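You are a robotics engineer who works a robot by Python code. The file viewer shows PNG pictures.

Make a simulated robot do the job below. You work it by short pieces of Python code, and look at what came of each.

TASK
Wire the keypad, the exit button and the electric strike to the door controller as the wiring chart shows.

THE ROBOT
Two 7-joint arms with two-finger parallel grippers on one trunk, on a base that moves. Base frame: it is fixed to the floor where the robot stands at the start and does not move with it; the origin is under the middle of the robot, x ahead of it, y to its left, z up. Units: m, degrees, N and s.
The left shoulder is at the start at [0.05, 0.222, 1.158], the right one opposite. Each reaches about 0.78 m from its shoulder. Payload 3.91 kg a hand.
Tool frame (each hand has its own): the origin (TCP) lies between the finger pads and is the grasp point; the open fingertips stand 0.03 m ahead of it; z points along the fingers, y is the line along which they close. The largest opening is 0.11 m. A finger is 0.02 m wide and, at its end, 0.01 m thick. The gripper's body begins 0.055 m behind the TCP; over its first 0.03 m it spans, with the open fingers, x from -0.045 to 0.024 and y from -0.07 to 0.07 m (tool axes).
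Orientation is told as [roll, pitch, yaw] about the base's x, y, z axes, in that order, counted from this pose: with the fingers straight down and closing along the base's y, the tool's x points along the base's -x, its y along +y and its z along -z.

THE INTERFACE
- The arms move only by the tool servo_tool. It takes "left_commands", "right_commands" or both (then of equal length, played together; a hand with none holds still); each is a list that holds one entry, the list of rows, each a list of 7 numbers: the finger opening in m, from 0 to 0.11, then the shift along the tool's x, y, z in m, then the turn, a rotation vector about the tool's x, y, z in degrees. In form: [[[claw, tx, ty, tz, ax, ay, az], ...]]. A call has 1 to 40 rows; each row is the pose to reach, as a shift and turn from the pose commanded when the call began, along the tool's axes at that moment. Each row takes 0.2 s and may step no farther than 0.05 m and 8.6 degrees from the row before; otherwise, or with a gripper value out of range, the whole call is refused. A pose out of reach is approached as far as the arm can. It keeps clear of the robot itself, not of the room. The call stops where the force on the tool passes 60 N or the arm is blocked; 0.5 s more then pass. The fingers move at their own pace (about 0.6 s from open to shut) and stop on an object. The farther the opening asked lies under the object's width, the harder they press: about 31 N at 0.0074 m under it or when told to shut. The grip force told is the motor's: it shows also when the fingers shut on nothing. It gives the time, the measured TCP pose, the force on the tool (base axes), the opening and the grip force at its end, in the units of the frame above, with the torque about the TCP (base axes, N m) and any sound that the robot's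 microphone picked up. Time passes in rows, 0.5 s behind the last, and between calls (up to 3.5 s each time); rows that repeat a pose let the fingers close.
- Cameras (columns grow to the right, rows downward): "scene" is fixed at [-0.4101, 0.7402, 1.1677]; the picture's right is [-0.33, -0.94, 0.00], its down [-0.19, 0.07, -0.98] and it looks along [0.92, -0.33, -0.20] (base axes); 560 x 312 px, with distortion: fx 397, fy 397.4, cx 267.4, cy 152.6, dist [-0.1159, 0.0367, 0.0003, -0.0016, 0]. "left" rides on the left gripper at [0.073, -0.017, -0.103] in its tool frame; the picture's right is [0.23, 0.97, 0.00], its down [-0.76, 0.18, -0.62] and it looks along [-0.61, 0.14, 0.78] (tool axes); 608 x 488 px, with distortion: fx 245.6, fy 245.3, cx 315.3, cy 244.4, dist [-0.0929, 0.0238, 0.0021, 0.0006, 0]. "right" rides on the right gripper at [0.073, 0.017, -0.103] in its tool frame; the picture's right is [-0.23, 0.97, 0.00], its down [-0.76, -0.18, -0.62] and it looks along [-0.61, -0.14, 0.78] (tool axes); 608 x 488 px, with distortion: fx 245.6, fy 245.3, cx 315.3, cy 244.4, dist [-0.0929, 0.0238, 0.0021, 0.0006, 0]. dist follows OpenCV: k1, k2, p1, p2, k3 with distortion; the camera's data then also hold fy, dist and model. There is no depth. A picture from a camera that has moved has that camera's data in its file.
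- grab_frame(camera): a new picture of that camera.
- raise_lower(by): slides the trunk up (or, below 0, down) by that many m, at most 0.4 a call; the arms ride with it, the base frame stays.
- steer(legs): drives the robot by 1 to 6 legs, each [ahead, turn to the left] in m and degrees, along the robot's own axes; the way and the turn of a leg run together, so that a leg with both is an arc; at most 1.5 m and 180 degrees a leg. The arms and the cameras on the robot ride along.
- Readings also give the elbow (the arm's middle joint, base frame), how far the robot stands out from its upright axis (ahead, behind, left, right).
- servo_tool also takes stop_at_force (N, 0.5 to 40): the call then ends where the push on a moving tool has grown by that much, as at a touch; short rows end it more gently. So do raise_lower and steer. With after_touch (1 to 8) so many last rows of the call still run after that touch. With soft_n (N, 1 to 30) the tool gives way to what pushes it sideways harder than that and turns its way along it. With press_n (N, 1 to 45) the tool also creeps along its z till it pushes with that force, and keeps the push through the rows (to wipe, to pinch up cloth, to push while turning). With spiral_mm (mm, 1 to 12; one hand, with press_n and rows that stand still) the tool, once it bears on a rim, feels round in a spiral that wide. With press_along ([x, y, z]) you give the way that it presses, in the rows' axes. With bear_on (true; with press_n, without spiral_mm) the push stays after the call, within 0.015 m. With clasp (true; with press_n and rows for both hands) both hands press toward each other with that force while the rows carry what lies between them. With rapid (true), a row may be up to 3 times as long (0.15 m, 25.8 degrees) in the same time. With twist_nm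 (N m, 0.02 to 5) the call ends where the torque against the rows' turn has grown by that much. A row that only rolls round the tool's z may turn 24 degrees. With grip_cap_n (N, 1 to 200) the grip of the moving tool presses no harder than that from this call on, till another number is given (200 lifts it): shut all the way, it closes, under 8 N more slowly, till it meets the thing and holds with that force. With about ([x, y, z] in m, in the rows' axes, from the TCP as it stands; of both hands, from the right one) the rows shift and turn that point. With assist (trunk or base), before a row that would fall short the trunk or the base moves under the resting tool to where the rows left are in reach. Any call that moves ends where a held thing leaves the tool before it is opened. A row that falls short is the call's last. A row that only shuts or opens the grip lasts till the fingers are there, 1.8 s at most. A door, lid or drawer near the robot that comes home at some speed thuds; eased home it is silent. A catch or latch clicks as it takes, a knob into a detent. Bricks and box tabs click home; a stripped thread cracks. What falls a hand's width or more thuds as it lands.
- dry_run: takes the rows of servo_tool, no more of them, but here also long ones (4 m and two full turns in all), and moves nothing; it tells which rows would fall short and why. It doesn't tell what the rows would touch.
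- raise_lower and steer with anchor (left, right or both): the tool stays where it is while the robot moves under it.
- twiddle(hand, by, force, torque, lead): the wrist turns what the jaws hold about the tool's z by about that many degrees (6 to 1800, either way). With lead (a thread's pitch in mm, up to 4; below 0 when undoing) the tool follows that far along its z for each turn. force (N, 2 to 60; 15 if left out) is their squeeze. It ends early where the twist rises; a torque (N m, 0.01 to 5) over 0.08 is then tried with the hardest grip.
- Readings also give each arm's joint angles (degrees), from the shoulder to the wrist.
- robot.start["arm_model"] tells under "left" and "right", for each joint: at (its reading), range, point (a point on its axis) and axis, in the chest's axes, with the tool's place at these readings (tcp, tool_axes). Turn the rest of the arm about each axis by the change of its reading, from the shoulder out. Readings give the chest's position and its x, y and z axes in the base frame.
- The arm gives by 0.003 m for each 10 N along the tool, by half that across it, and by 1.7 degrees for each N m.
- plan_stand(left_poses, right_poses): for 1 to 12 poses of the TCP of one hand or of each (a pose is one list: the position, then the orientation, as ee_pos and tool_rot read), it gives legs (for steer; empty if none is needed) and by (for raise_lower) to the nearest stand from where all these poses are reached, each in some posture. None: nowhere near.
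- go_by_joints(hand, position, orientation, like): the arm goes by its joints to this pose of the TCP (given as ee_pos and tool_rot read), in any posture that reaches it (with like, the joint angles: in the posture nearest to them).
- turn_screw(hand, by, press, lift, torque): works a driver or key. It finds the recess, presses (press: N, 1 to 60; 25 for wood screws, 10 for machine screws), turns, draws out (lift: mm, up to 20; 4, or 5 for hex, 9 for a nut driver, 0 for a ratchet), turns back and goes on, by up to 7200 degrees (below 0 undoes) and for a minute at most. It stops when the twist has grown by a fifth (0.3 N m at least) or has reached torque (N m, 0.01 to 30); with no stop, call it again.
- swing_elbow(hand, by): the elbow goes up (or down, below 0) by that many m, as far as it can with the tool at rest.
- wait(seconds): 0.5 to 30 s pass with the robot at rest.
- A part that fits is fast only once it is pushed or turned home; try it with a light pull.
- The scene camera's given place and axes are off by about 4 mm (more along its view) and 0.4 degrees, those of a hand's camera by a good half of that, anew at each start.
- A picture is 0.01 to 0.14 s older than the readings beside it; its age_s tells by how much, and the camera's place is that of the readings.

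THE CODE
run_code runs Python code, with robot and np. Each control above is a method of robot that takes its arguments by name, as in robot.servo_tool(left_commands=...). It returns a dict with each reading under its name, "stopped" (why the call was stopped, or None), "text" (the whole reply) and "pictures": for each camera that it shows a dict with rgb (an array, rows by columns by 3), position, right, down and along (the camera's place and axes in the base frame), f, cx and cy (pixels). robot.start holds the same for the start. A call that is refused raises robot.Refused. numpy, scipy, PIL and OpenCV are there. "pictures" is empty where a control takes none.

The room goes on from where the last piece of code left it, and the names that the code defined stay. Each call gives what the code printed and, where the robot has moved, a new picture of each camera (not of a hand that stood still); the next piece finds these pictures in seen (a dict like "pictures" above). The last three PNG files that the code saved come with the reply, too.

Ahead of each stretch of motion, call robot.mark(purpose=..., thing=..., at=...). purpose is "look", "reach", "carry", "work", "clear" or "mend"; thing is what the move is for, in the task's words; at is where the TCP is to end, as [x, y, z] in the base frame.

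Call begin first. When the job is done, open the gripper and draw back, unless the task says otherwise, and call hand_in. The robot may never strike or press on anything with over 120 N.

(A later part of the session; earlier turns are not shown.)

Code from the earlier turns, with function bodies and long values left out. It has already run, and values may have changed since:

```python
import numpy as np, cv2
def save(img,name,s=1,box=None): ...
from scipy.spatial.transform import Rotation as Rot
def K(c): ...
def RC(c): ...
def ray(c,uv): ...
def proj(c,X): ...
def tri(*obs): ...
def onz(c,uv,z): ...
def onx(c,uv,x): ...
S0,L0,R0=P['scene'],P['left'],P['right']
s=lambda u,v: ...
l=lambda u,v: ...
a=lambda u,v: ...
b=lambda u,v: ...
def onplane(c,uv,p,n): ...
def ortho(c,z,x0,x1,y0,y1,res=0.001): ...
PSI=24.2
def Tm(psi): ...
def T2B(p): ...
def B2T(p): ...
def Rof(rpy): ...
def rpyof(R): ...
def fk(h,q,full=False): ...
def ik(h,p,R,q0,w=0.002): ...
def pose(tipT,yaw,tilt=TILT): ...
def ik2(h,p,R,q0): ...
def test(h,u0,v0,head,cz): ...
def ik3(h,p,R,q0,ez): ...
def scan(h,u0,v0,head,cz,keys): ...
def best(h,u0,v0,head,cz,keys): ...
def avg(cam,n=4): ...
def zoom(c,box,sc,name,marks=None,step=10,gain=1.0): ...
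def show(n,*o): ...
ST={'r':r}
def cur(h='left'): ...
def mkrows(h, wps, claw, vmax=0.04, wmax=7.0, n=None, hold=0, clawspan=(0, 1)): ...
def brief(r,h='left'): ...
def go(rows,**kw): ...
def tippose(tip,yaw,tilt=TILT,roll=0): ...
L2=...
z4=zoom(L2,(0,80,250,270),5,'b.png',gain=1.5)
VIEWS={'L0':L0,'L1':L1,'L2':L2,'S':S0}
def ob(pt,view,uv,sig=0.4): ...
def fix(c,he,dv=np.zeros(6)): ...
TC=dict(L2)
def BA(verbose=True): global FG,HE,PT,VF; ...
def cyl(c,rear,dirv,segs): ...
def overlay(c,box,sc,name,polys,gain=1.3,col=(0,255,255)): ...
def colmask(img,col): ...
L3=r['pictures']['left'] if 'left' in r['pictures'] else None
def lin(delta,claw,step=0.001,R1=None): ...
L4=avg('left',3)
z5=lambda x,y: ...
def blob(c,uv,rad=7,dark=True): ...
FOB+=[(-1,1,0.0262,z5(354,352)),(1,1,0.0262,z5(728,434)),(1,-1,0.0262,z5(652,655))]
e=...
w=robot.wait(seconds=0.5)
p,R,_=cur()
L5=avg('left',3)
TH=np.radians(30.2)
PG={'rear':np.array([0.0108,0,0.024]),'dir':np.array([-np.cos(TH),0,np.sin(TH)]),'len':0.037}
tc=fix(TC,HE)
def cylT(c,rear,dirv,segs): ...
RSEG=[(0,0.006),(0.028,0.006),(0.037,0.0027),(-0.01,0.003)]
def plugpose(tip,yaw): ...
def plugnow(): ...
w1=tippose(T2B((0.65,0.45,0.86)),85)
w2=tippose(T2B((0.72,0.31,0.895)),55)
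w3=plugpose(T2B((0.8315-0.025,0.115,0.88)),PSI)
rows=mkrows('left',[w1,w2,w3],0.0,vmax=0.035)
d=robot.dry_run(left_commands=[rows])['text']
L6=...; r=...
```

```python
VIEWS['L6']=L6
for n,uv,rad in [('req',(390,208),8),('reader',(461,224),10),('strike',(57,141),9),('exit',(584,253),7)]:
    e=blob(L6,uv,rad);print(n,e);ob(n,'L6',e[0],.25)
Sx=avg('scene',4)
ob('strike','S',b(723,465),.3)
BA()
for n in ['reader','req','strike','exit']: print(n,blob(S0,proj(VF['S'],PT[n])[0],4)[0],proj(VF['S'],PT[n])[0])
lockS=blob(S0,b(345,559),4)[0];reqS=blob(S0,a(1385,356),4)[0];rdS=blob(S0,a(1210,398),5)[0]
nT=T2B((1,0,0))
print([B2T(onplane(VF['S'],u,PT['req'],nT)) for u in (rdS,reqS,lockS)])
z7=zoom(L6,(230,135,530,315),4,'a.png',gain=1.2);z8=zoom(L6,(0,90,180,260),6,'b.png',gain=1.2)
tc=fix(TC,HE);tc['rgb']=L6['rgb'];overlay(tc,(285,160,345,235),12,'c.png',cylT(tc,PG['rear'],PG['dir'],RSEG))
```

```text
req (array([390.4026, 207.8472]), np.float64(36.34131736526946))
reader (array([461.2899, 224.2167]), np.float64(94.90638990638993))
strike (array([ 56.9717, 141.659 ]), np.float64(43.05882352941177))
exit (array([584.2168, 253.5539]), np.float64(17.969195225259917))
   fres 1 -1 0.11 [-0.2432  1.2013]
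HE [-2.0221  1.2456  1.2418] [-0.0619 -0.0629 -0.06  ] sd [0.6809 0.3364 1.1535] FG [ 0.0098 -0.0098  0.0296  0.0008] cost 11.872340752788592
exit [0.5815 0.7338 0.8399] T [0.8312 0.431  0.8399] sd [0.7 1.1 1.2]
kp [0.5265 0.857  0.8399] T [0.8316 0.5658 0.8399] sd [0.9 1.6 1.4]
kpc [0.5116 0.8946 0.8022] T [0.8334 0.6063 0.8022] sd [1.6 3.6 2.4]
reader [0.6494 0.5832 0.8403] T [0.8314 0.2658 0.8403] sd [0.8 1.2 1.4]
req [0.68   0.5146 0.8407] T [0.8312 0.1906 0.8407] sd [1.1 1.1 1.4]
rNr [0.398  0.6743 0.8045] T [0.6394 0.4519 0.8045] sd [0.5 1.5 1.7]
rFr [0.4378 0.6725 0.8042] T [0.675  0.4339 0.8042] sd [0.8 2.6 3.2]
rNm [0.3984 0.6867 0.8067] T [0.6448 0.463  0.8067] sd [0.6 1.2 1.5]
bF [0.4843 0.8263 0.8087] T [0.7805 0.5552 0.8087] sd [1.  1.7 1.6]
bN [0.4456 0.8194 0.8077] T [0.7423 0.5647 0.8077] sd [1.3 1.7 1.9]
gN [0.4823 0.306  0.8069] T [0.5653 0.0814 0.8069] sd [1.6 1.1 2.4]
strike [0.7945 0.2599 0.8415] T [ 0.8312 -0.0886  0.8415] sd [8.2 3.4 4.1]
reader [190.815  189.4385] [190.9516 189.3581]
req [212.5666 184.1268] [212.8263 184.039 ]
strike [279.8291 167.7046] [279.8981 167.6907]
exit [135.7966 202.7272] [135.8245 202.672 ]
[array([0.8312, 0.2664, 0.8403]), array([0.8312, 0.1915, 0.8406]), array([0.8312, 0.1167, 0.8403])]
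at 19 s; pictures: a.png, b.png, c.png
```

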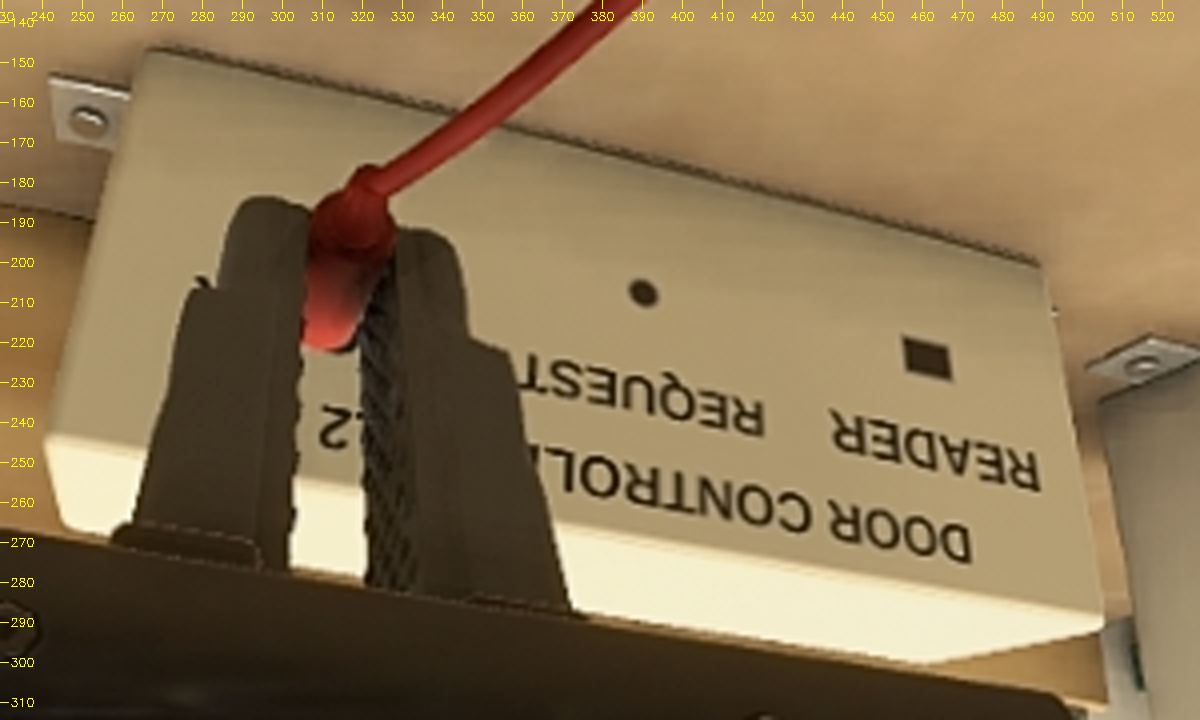

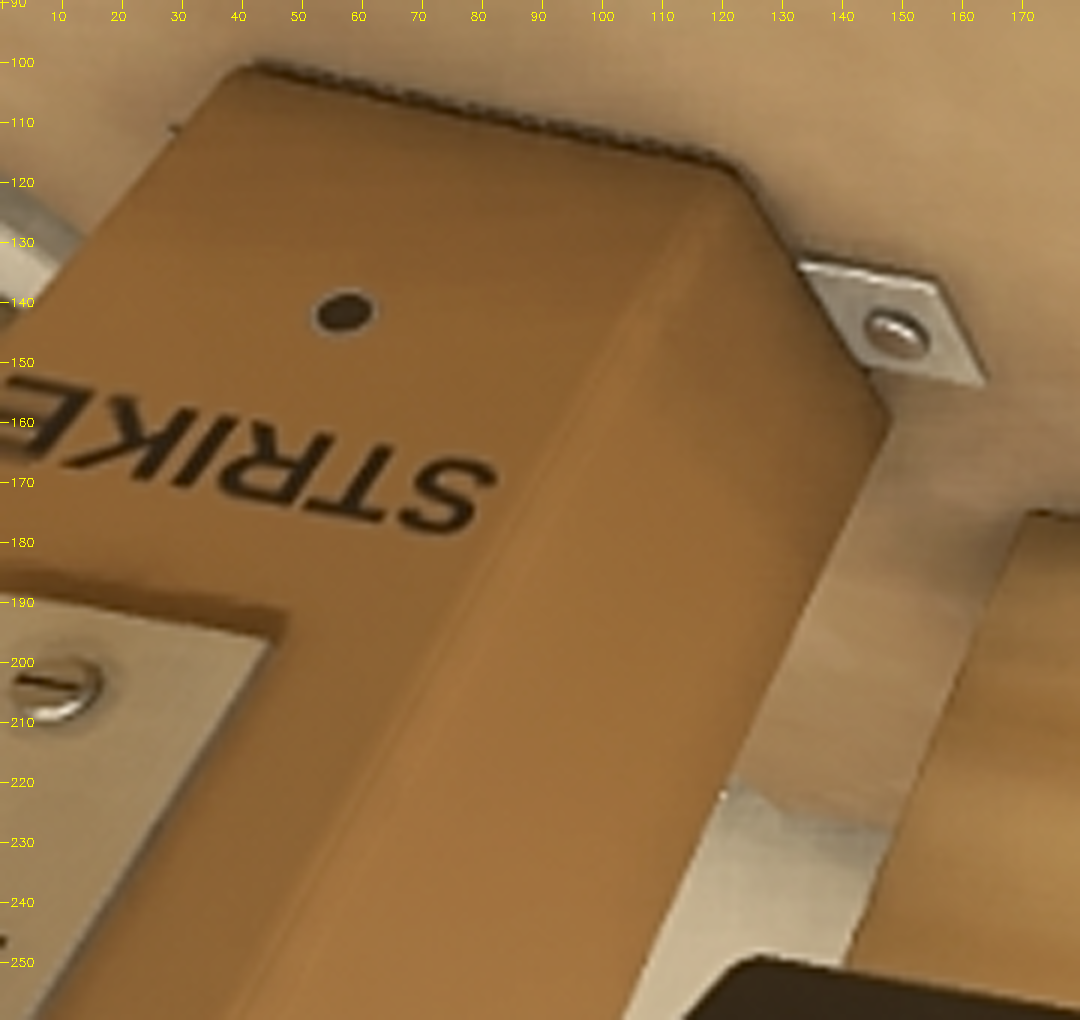

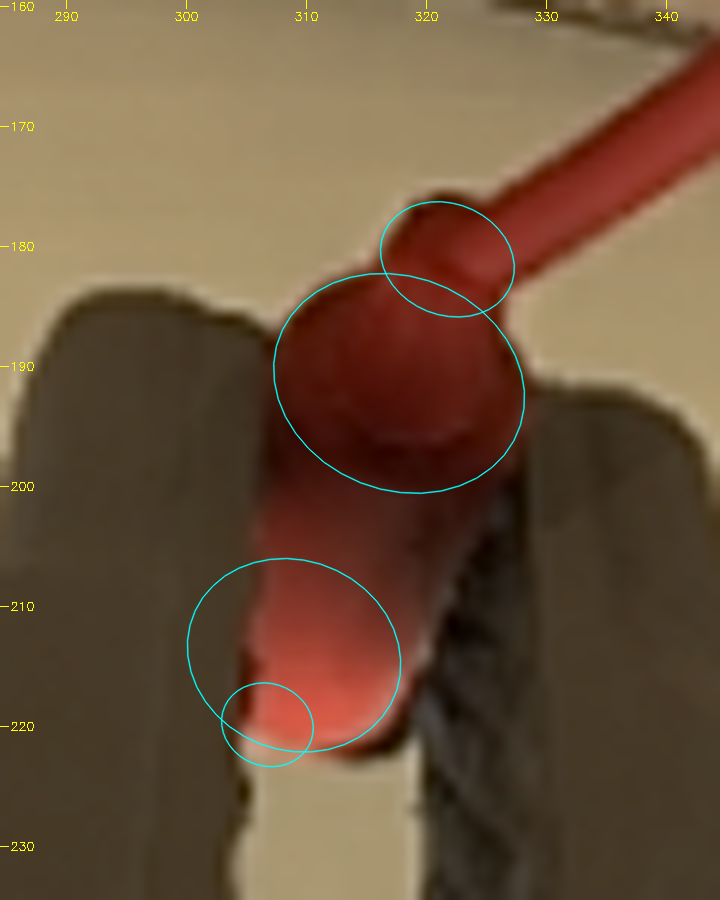

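```python
c6=VF['L6'];UF=0.8313;FP=T2B((UF,0,0))
print([B2T(onplane(c6,z7(*u),FP,nT)) for u in [(165,46),(450,109),(700,176),(1035,262),(44,440),(1102,615)]])
print([B2T(onplane(c6,z8(*u),FP,nT)) for u in [(260,62),(720,157),(345,312)]])
print([B2T(onplane(c6,z7(*u),FP,nT)) for u in [(901,335),(947,346),(953,382),(907,371)]])
c6r=fix(L6,HE)
print('raw',[B2T(onplane(c6r,u,FP,nT)) for u in [(390.4026, 207.8472),(461.2899, 224.2167),(56.97,141.66)]])
print('hole dia',2*np.sqrt(36.3/np.pi)*np.linalg.norm(PT['req']-c6['position'])/245.6)
```

```text
[array([0.8313, 0.0763, 0.8031]), array([0.8313, 0.1426, 0.8025]), array([0.8313, 0.2061, 0.8039]), array([0.8313, 0.3053, 0.8028]), array([0.8313, 0.072 , 0.8993]), array([0.8313, 0.3071, 0.8971])]
[array([ 0.8313, -0.118 ,  0.8035]), array([ 0.8313, -0.0563,  0.8033]), array([ 0.8313, -0.0887,  0.8413])]
[array([0.8313, 0.259 , 0.8356]), array([0.8313, 0.2723, 0.8355]), array([0.8313, 0.2726, 0.8452]), array([0.8313, 0.2595, 0.8452])]
raw [array([0.8313, 0.1908, 0.8405]), array([0.8313, 0.2658, 0.8403]), array([ 0.8313, -0.0887,  0.8413])]
hole dia 0.006369023675847427
at 19 s; pictures: none, as the robot has not moved
```

```python
PG['rear']=np.array([0.0117,0,0.0221])
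LOCK=np.array([UF,0.1157,0.8404])
w1=plugpose(T2B(LOCK+[-0.016,0,0.008]),PSI);w2=plugpose(T2B(LOCK+[-0.006,0,0]),PSI)
robot.mark(purpose='carry',thing='red lead, first plug to LOCK',at=w2[0].tolist())
r=go(mkrows('left',[w1,w2],0.0,vmax=0.015))
def st():
    t,y,pt=plugnow();print('plug tip T',B2T(t),'yaw %.1f pitch %.1f'%(y,pt));return B2T(t)
st();L7=avg('left',3);rL7=r
c7=fix(L7,HE)
for n in ['req','reader','strike']:
    e=blob(L7,proj(c7,PT[n])[0],11);print(n,e,B2T(onplane(c7,e[0],FP,nT)))
```

```text
t 20.9 stopped None pos [0.671, 0.4284, 0.8652] rot [0.0, -30.3, 24.3] F [-0.2, 0.6, 0.7] M [0.01, -0.02, -0.04] w 0.0107 gf 30.8 q [53.4, 38.1, -66.5, 100.6, -147.6, 88.7, -100.3] elbow [0.4099, 0.6208, 1.0195] chest [0.1518, 0.2301, 1.1573]
  >> ["left joints allow a turn about the tool's z of: [90.0, -290.0]"]
plug tip T [0.8257 0.1158 0.8403] yaw 24.3 pitch 0.1
req (array([400.2913, 241.2604]), np.float64(50.52868391451068)) [0.8313 0.1906 0.8401]
reader (array([481.1328, 257.7517]), np.float64(130.8356282271945)) [0.8313 0.2655 0.8401]
Traceback (most recent call last):
  File "code23", line 12, in <module>
    e=blob(L7,proj(c7,PT[n])[0],11);print(n,e,B2T(onplane(c7,e[0],FP,nT)))
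  File "code18", line 6, in blob
    w=g[v-rad:v+rad+1,u-rad:u+rad+1];bg=np.median(np.r_[w[0],w[-1],w[:,0],w[:,-1]]);d_=np.clip((bg-w)/(bg-w.min()),0,1);d_=np.clip((d_-0.15)/0.7,0,1)
                                                                   ~^^^^^
IndexError: index 0 is out of bounds for axis 1 with size 0
at 21 s; pictures: scene, left
```

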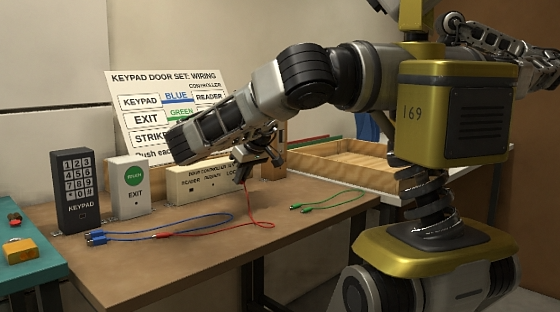

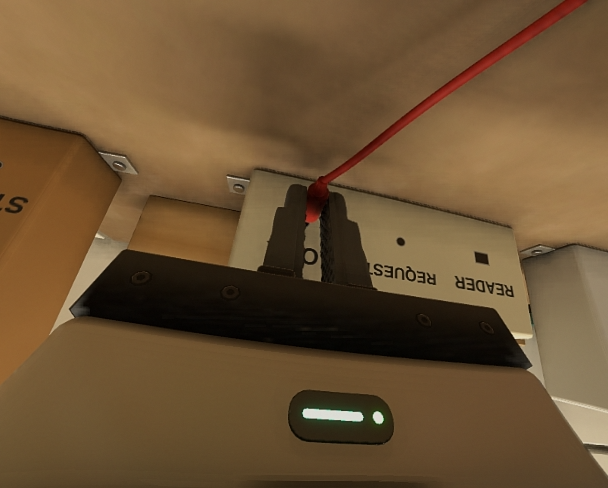

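```python
robot.mark(purpose='work',thing='red lead, push plug into LOCK',at=(cur()[0]+nT*0.015).tolist())
r=go(lin(nT*0.017+T2B((0,-0.0002,-0.0002)),0.0,0.0012),stop_at_force=4);st();print('F_T',B2T(r['left_contact_force']))
def inhand(name='a.png',segs=None):
    c=avg('left',2);tc=fix(TC,HE);tc['rgb']=c['rgb'];overlay(tc,(280,160,350,245),10,name,cylT(tc,PG['rear'],PG['dir'],segs or RSEG),gain=1.5);return c
inhand();
```

```text
t 23.6 stopped stopped in row 11 (left hand): the force on the tool changed by as much as was asked; the commanded pose now lies on the row's line, as far along as the tool got pos [0.6791, 0.4326, 0.8641] rot [-0.3, -29.9, 23.9] F [1.6, -1.3, -0.2] M [-0.04, -0.03, -0.07] w 0.0108 gf 30.7 q [54.0, 38.0, -66.2, 98.7, -146.6, 87.1, -101.9] elbow [0.4075, 0.6195, 1.022] chest [0.152, 0.23, 1.1573]
  >> ["left joints allow a turn about the tool's z of: [80.0, -290.0]", "stopped in row 11 (left hand): the force on the tool changed by as much as was asked; the commanded pose now lies on the row's line, as far along as the tool got"]
plug tip T [0.8346 0.1158 0.8389] yaw 23.7 pitch -0.3
F_T [ 0.9265 -1.8416 -0.2   ]
at 24 s; pictures: scene, left, a.png
```

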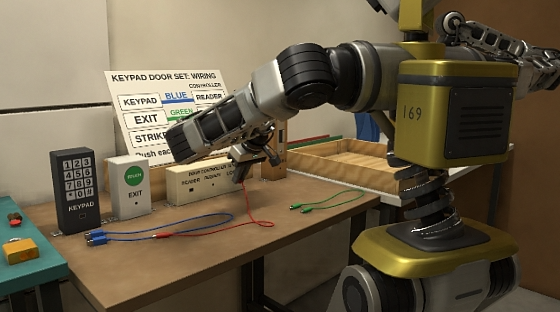

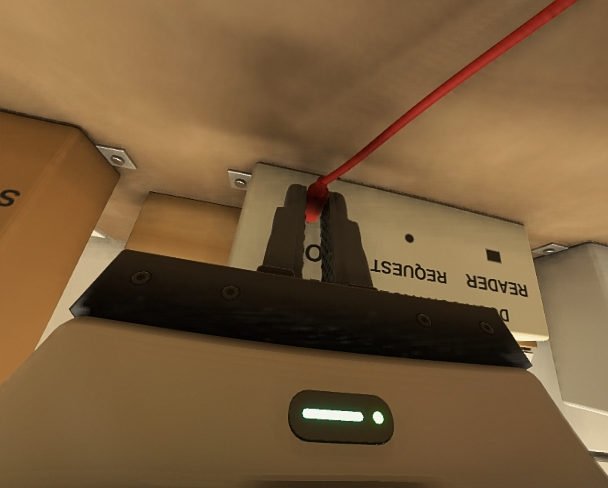

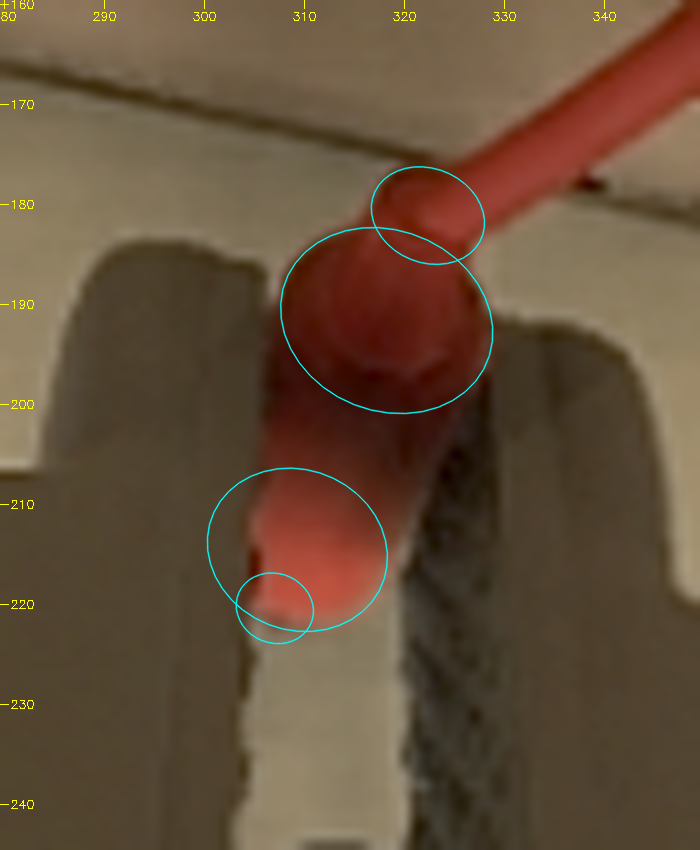

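```python
def press(N,n=8,**kw):
    d=cur()[1].T@nT
    r=go([[0.0,0,0,0,0,0,0]]*n,press_n=N,press_along=[float(x) for x in d],**kw);st();print('F_T',B2T(r['left_contact_force']));return r
r=press(15);inhand();
```

```text
t 25.4 stopped None pos [0.6852, 0.4354, 0.8651] rot [0.1, -29.3, 23.8] F [-12.0, -5.5, 1.9] M [-0.08, 0.22, -0.02] w 0.0108 gf 30.8 q [54.9, 37.3, -66.2, 96.1, -145.5, 86.7, -103.4] elbow [0.411, 0.6154, 1.0225] chest [0.1493, 0.2294, 1.1585]
  >> ["left joints allow a turn about the tool's z of: [80.0, -290.0]", 'heard: snap']
plug tip T [0.8411 0.1161 0.8395] yaw 23.9 pitch -0.9
F_T [-13.2     -0.0976   1.9   ]
at 25 s; pictures: scene, left, a.png
```

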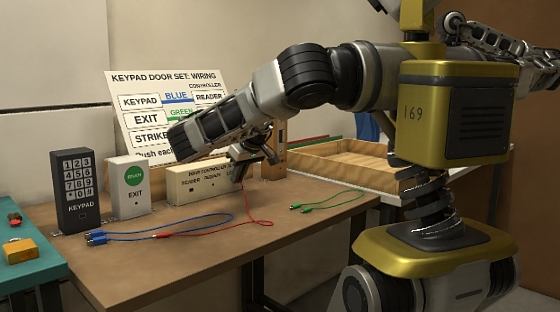

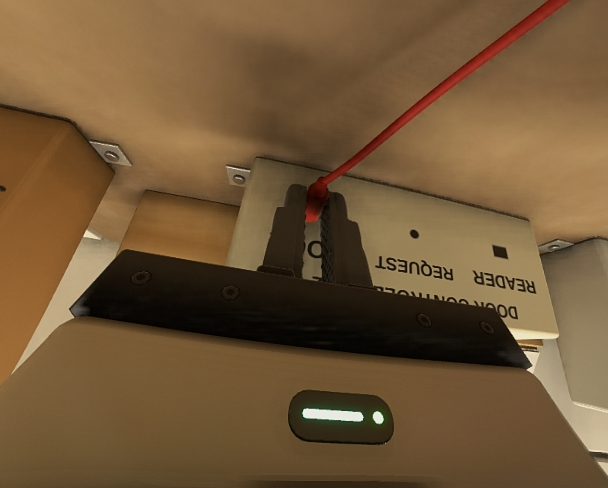

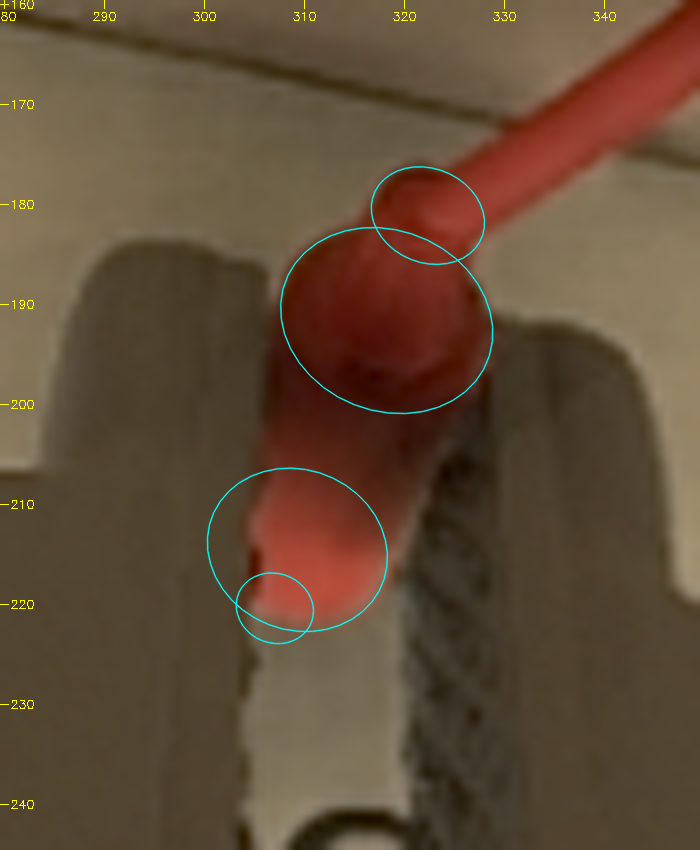

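```python
def pull(N=3,n=6):
    d=-(cur()[1].T@nT)
    r=go([[0.0,0,0,0,0,0,0]]*n,press_n=N,press_along=[float(x) for x in d]);st();print('F_T',B2T(r['left_contact_force']));return r
robot.mark(purpose='work',thing='red lead, light pull on the plug in LOCK',at=cur()[0].tolist())
r=pull();inhand();
```

```text
t 26.8 stopped None pos [0.6844, 0.4343, 0.8648] rot [-0.1, -30.3, 24.1] F [5.4, -2.6, -1.0] M [-0.04, -0.1, -0.12] w 0.0108 gf 30.8 q [54.5, 37.8, -66.5, 97.4, -146.7, 86.5, -102.2] elbow [0.4102, 0.6172, 1.0234] chest [0.1516, 0.231, 1.1589]
  >> ["left joints allow a turn about the tool's z of: [80.0, -290.0]"]
plug tip T [0.8403 0.1154 0.8399] yaw 24.0 pitch 0.1
F_T [ 3.8596 -4.5851 -1.    ]
at 27 s; pictures: scene, a.png
```

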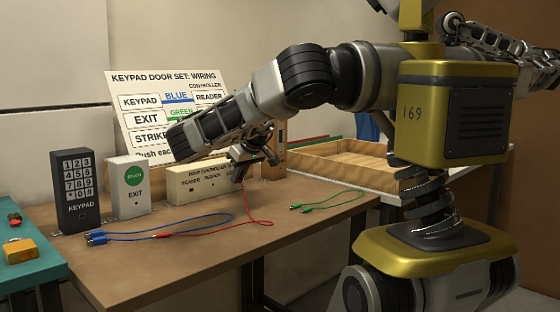

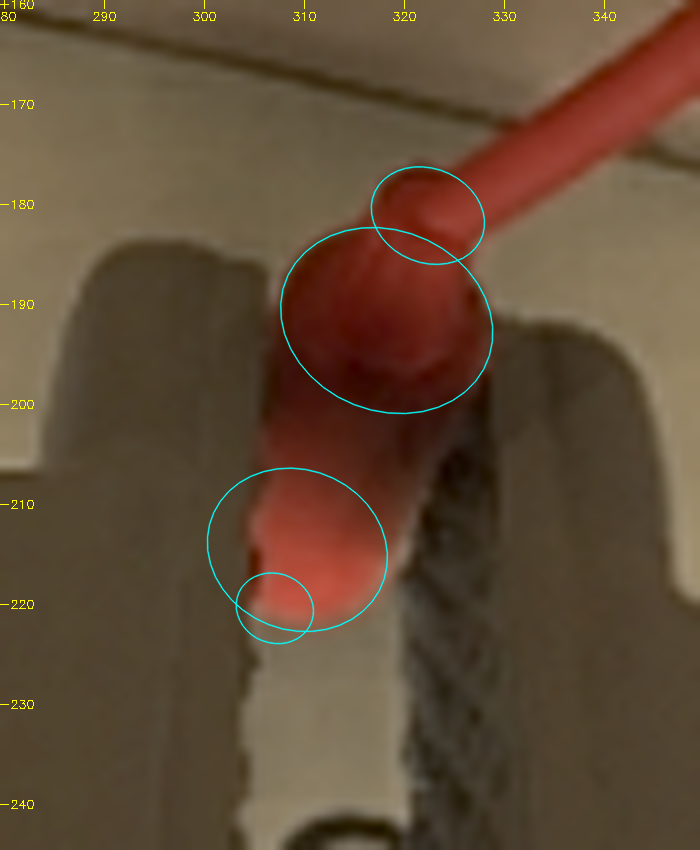

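```python
def scene(n=4):
    c=dict(VF['S']);c['rgb']=avg('scene',n)['rgb'];return c
S2=scene();zs=zoom(S2,(70,170,300,260),6,'a.png',marks=proj(S2,[PT['rFr'],PT['rNr']]))
save(ortho(S2,0.803,0.25,0.85,0.1,0.95,0.0007),'o1.png')
```

```text
at 27 s; pictures: a.png, o1.png
```

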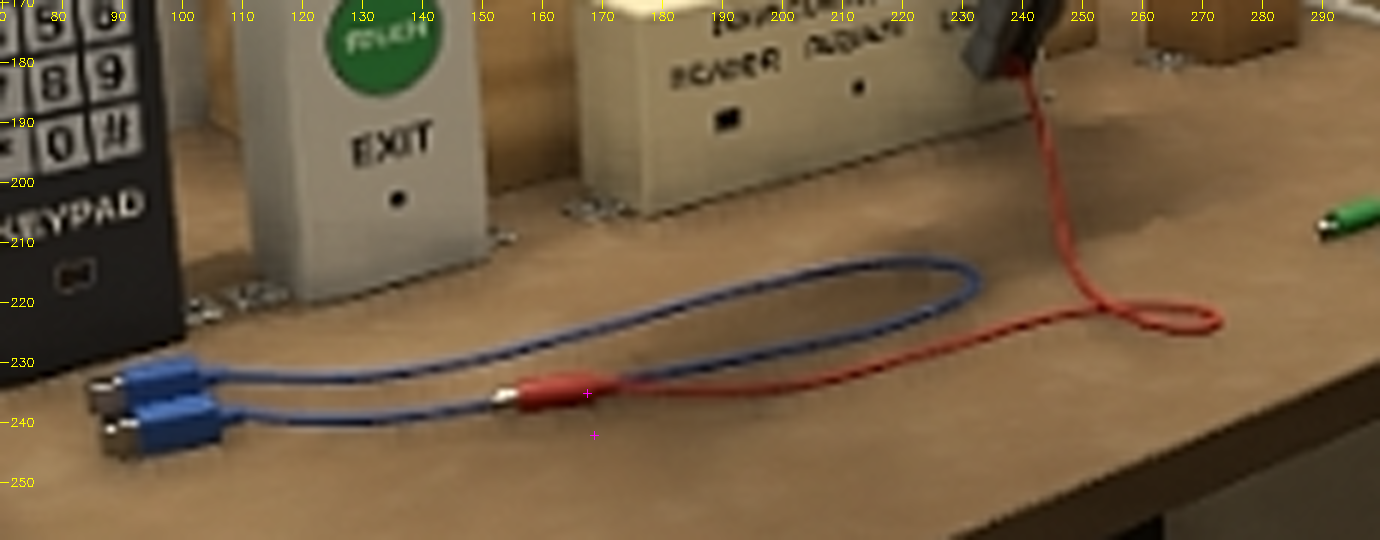

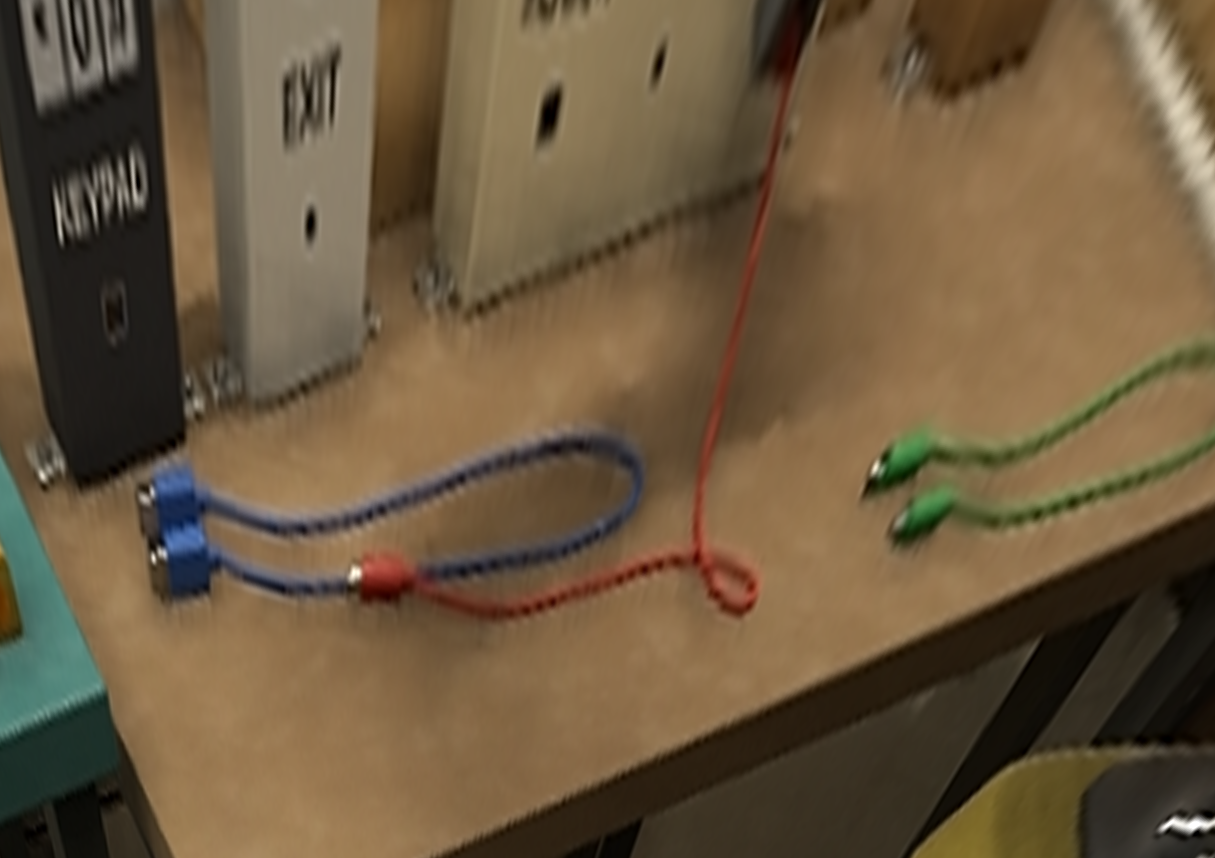

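```python
def release_rows(w_open,wps,claw_end,**kw):
    rows=mkrows('left',wps,(w_open,claw_end),**kw)
    return [[w_open,0,0,0,0,0,0]]+rows
p,R,_=cur()
up=(p+np.array([0,0,0.04])-nT*0.022,R)
yaw=88;dv=Tm(yaw)[:,0];rear=np.array([0.4376,0.6722,0.806])
hov=tippose(rear+dv*0.0125+[0,0,0.04],yaw)
w2=tippose(T2B((0.73,0.29,0.90)),55)
rows=release_rows(0.026,[up,w2,hov],0.022,vmax=0.035)
d=robot.dry_run(left_commands=[rows])['text'];print(len(rows),d)
if 'every row' in d:
    robot.mark(purpose='reach',thing='red lead, second plug (after letting go of the first)',at=hov[0].tolist())
    r=go(rows);L8=avg('left',3);c8=fix(L8,HE)
    z9=overlay(c8,(250,110,370,230),9,'a.png',cyl(c8,rear,dv,RSEG))
    S3=scene();zoom(S3,(170,140,320,240),8,'b.png')
```

```text
16 every row is in reach
t 31.3 stopped None pos [0.4339, 0.6706, 0.8739] rot [0.3, -29.8, 88.0] F [-0.5, 0.1, 0.3] M [-0.02, 0.02, 0.0] w 0.0222 gf 0.1 q [33.7, 88.9, -61.7, 129.4, -130.7, 90.7, -43.7] elbow [0.2269, 0.7504, 1.1457] chest [0.1523, 0.2308, 1.1602]
  >> ["left joints allow a turn about the tool's z of: [120.0, -210.0]"]
at 31 s; pictures: scene, left, a.png, b.png
```

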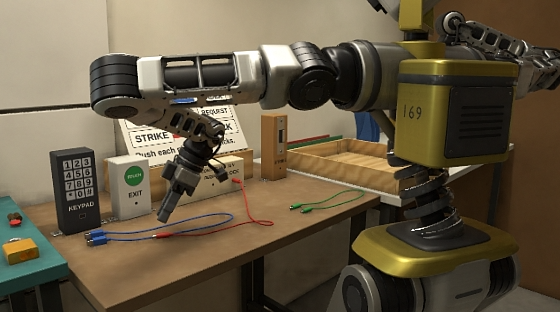

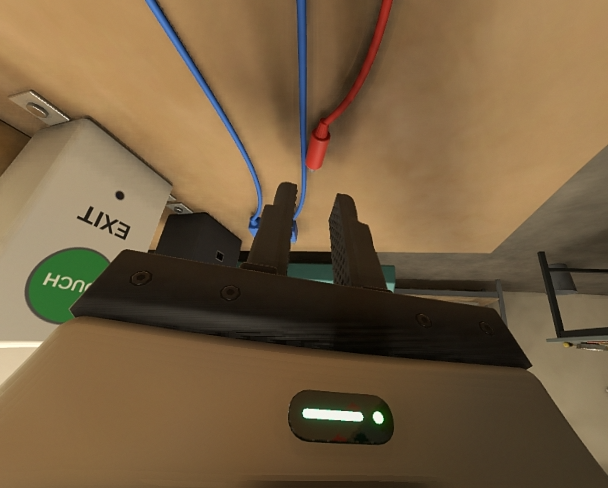

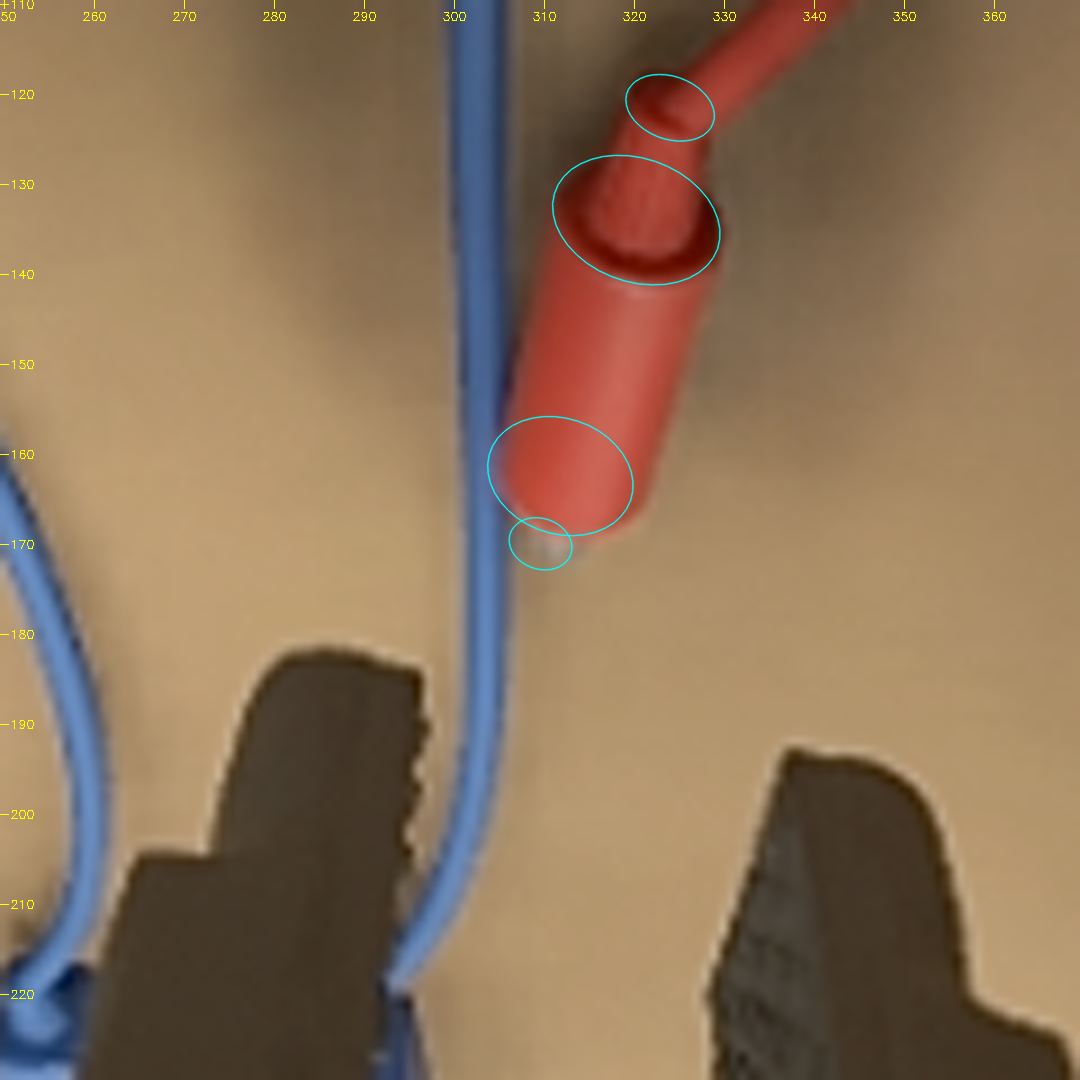

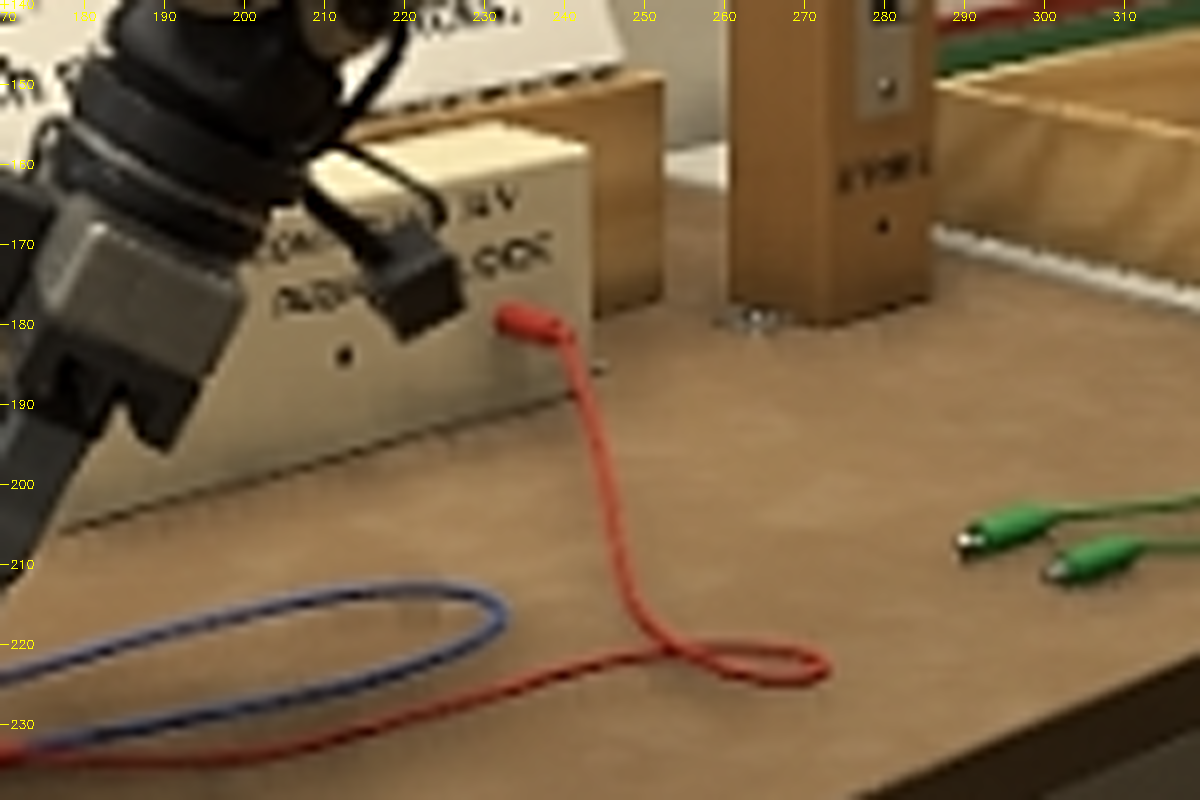

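```python
A_=onz(c8,z9(637,220),0.806);B_=onz(c8,z9(571,478),0.806);dv=B_-A_;yaw=np.degrees(np.arctan2(dv[1],dv[0]));print(A_,B_,yaw,np.linalg.norm(dv));dv/=np.linalg.norm(dv)
side=np.cross([0,0,1],dv)
ZT=0.8056
tip=A_+dv*0.013+side*0.0015;tip[2]=ZT
g1=tippose(tip+[0,0,0.008],yaw)
robot.mark(purpose='reach',thing='red lead, second plug',at=(g1[0]-[0,0,0.008]).tolist())
r=go(mkrows('left',[g1],(0.022,0.018),vmax=0.02))
g2=tippose(tip,yaw)
r=go(lin(g2[0]-cur()[0],0.018,0.0012,g2[1]),stop_at_force=2.5)
p,R,_=cur();print('corner z',(p+R@[0.01,0,0.03])[2])
L9=avg('left',3);c9=fix(L9,HE);overlay(c9,(270,150,360,245),10,'a.png',cyl(c9,A_,dv,RSEG));
```

```text
[0.4375 0.6723 0.806 ] [0.4377 0.7003 0.806 ] 89.7244257718733 0.027997114335435013
t 32.8 stopped None pos [0.4354, 0.6696, 0.8386] rot [0.1, -30.5, 89.6] F [0.4, 0.3, 0.4] M [-0.01, 0.0, -0.02] w 0.0183 gf 0.1 q [30.9, 84.4, -64.0, 125.1, -135.4, 89.3, -40.7] elbow [0.239, 0.7469, 1.1232] chest [0.1523, 0.2308, 1.1602]
  >> ["left joints allow a turn about the tool's z of: [130.0, -210.0]"]
t 34.7 stopped stopped in row 6 (left hand): the force on the tool changed by as much as was asked; the commanded pose now lies on the row's line, as far along as the tool got pos [0.4382, 0.6694, 0.8345] rot [-0.3, -29.8, 89.8] F [0.0, -1.0, 1.7] M [0.02, -0.04, 0.0] w 0.0183 gf 0.0 q [30.5, 84.3, -64.1, 124.5, -135.5, 88.0, -40.7] elbow [0.239, 0.7469, 1.1232] chest [0.1522, 0.2307, 1.1602]
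  >> ["left joints allow a turn about the tool's z of: [130.0, -210.0]", "stopped in row 6 (left hand): the force on the tool changed by as much as was asked; the commanded pose now lies on the row's line, as far along as the tool got"]
corner z 0.8034976536420804
at 35 s; pictures: scene, left, a.png
```

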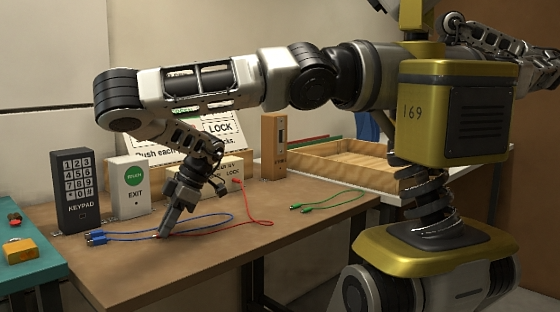

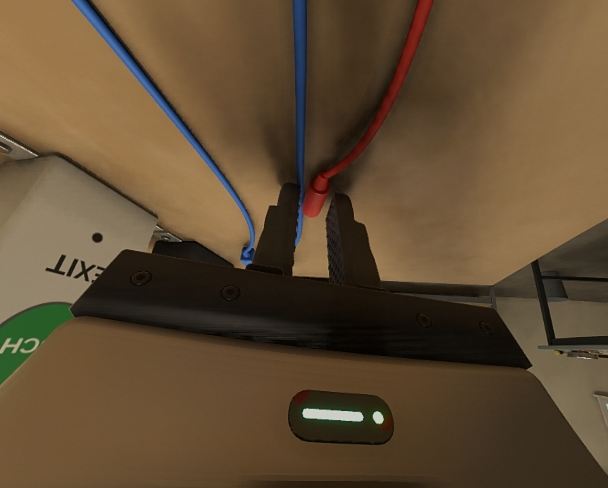

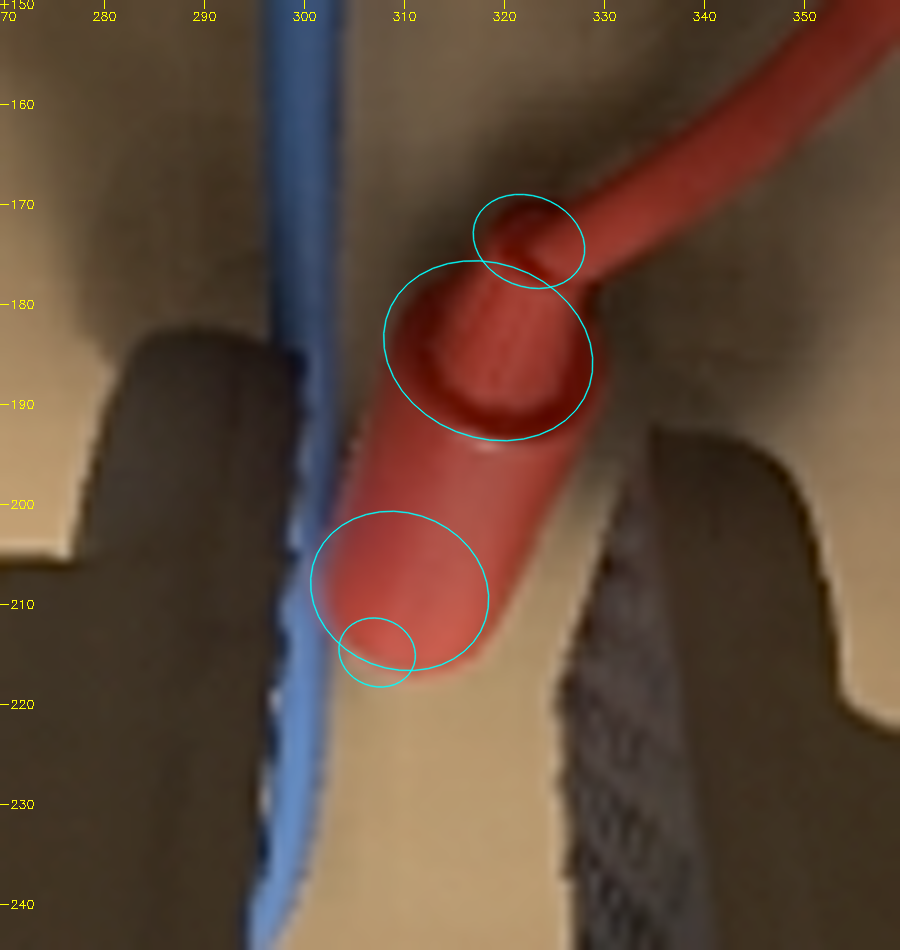

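```python
p,R,_=cur()
base=A_+dv*0.013;base[2]=ZT
wp=[(tippose(base+[0,0,0.0042],yaw),0.0150),(tippose(base+side*0.001+[0,0,0.0042],yaw),0.0125),(tippose(base+side*0.004+[0,0,0.0040],yaw),0.0125),(tippose(base+side*0.008+[0,0,0.0040],yaw),0.0125),(tippose(base+side*0.011+[0,0,0.0038],yaw),0.0125),(tippose(base+side*0.013+[0,0,0.003],yaw),0.0125)]
def rel(pp,RR,claw):
    p,R,_=cur();return [claw]+list(map(float,R.T@(pp-p)))+list(map(float,Rot.from_matrix(R.T@RR).as_rotvec(degrees=True)))
rows=[rel(*w,0.0125) for w,c_ in wp]
robot.mark(purpose='reach',thing='red lead, second plug (slide it clear of the blue cable)',at=tippose(base+side*0.013,yaw)[0].tolist())
r=go(rows)
p,R,_=cur();print('corner z',(p+R@[0.01,0,0.03])[2])
L9=avg('left',3);c9=fix(L9,HE);z9=overlay(c9,(270,150,360,245),10,'a.png',cyl(c9,A_+side*0.013,dv,RSEG));
```

```text
t 36.1 stopped None pos [0.4242, 0.6727, 0.8339] rot [0.2, -30.1, 89.7] F [0.4, 0.6, 0.2] M [0.05, -0.03, 0.03] w 0.0127 gf 0.5 q [29.2, 86.4, -64.9, 126.6, -136.1, 86.9, -39.2] elbow [0.2324, 0.748, 1.1315] chest [0.1523, 0.2308, 1.1602]
  >> ["left joints allow a turn about the tool's z of: [130.0, -210.0]"]
corner z 0.8029305081352698
at 36 s; pictures: scene, left, a.png
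```

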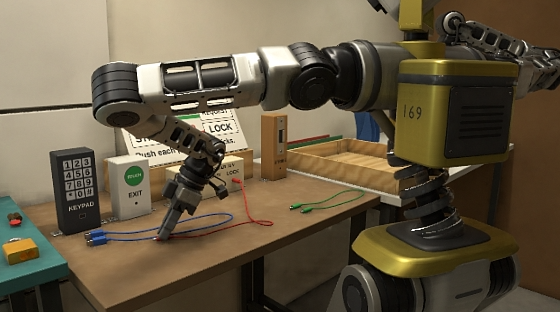

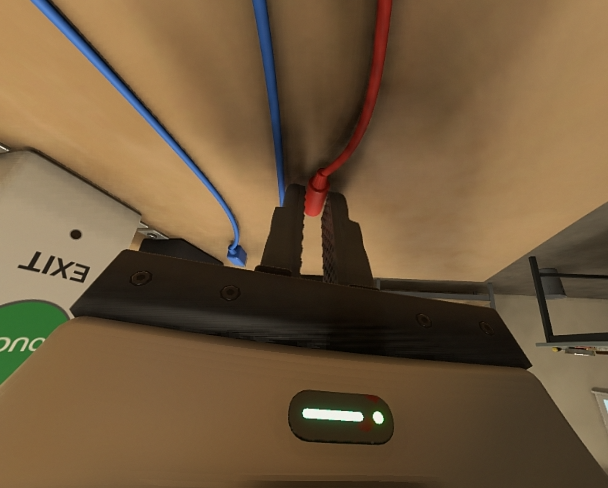

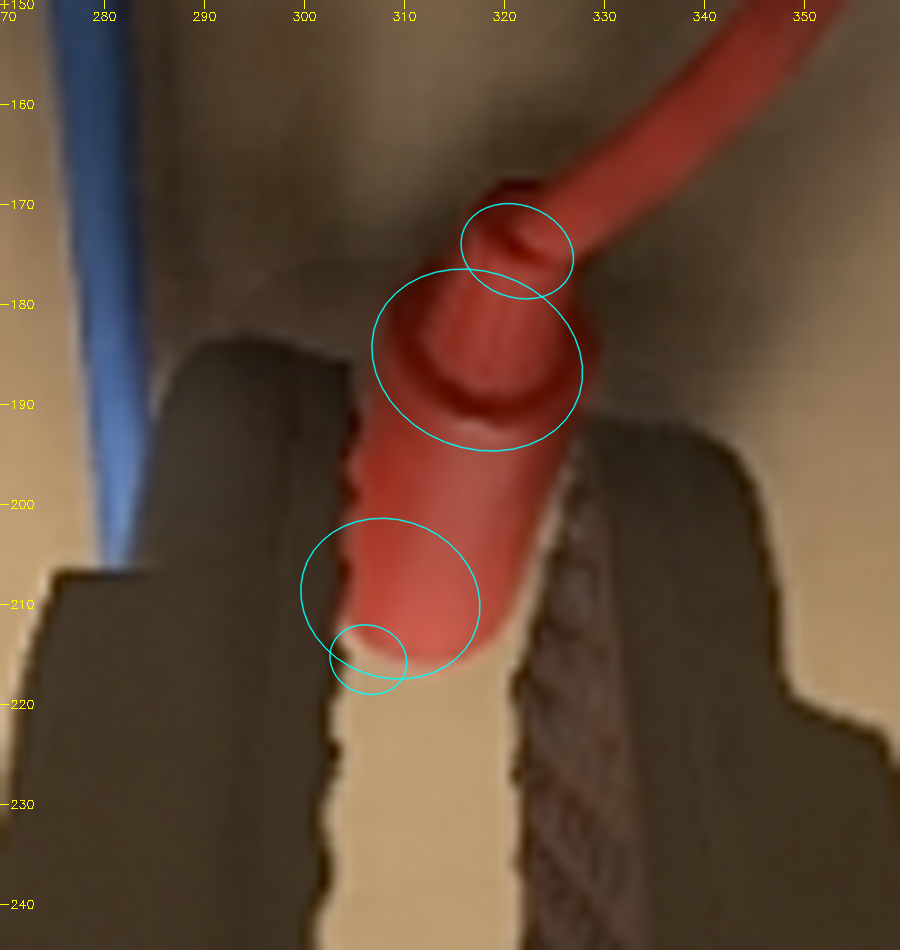

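```python
A2=onz(c9,z9(492,335),0.806);print(A2)
tip=A2+dv*0.0135;tip[2]=ZT;g2=tippose(tip,yaw);print(g2[0])
r=go(lin(g2[0]-cur()[0],0.0125,0.0013),stop_at_force=2.5)
p,R,_=cur();print('corner z',(p+R@[0.01,0,0.03])[2])
if (p+R@[0.01,0,0.03])[2]<0.8017:
    r=go([[0.0,0,0,0,0,0,0]]*2)
    L10=inhand()
```

```text
[0.4242 0.67   0.806 ]
[0.4242 0.6685 0.8316]
t 37.3 stopped None pos [0.4232, 0.6666, 0.8307] rot [0.3, -30.1, 89.6] F [0.4, 0.2, 0.1] M [0.0, 0.02, 0.01] w 0.0124 gf 0.1 q [29.1, 85.4, -65.1, 126.7, -136.6, 87.8, -38.6] elbow [0.2367, 0.7468, 1.1273] chest [0.1523, 0.2308, 1.1602]
  >> ["left joints allow a turn about the tool's z of: [130.0, -210.0]"]
corner z 0.7997307057897627
t 38.1 stopped None pos [0.4231, 0.6664, 0.8306] rot [0.2, -29.9, 89.5] F [-0.7, -0.8, 0.6] M [0.02, -0.01, 0.02] w 0.0113 gf 29.2 q [29.1, 85.3, -65.1, 126.7, -136.6, 87.7, -38.6] elbow [0.2367, 0.7468, 1.1273] chest [0.1523, 0.2308, 1.1602]
  >> ["left joints allow a turn about the tool's z of: [130.0, -210.0]"]
at 38 s; pictures: scene, left, a.png
```

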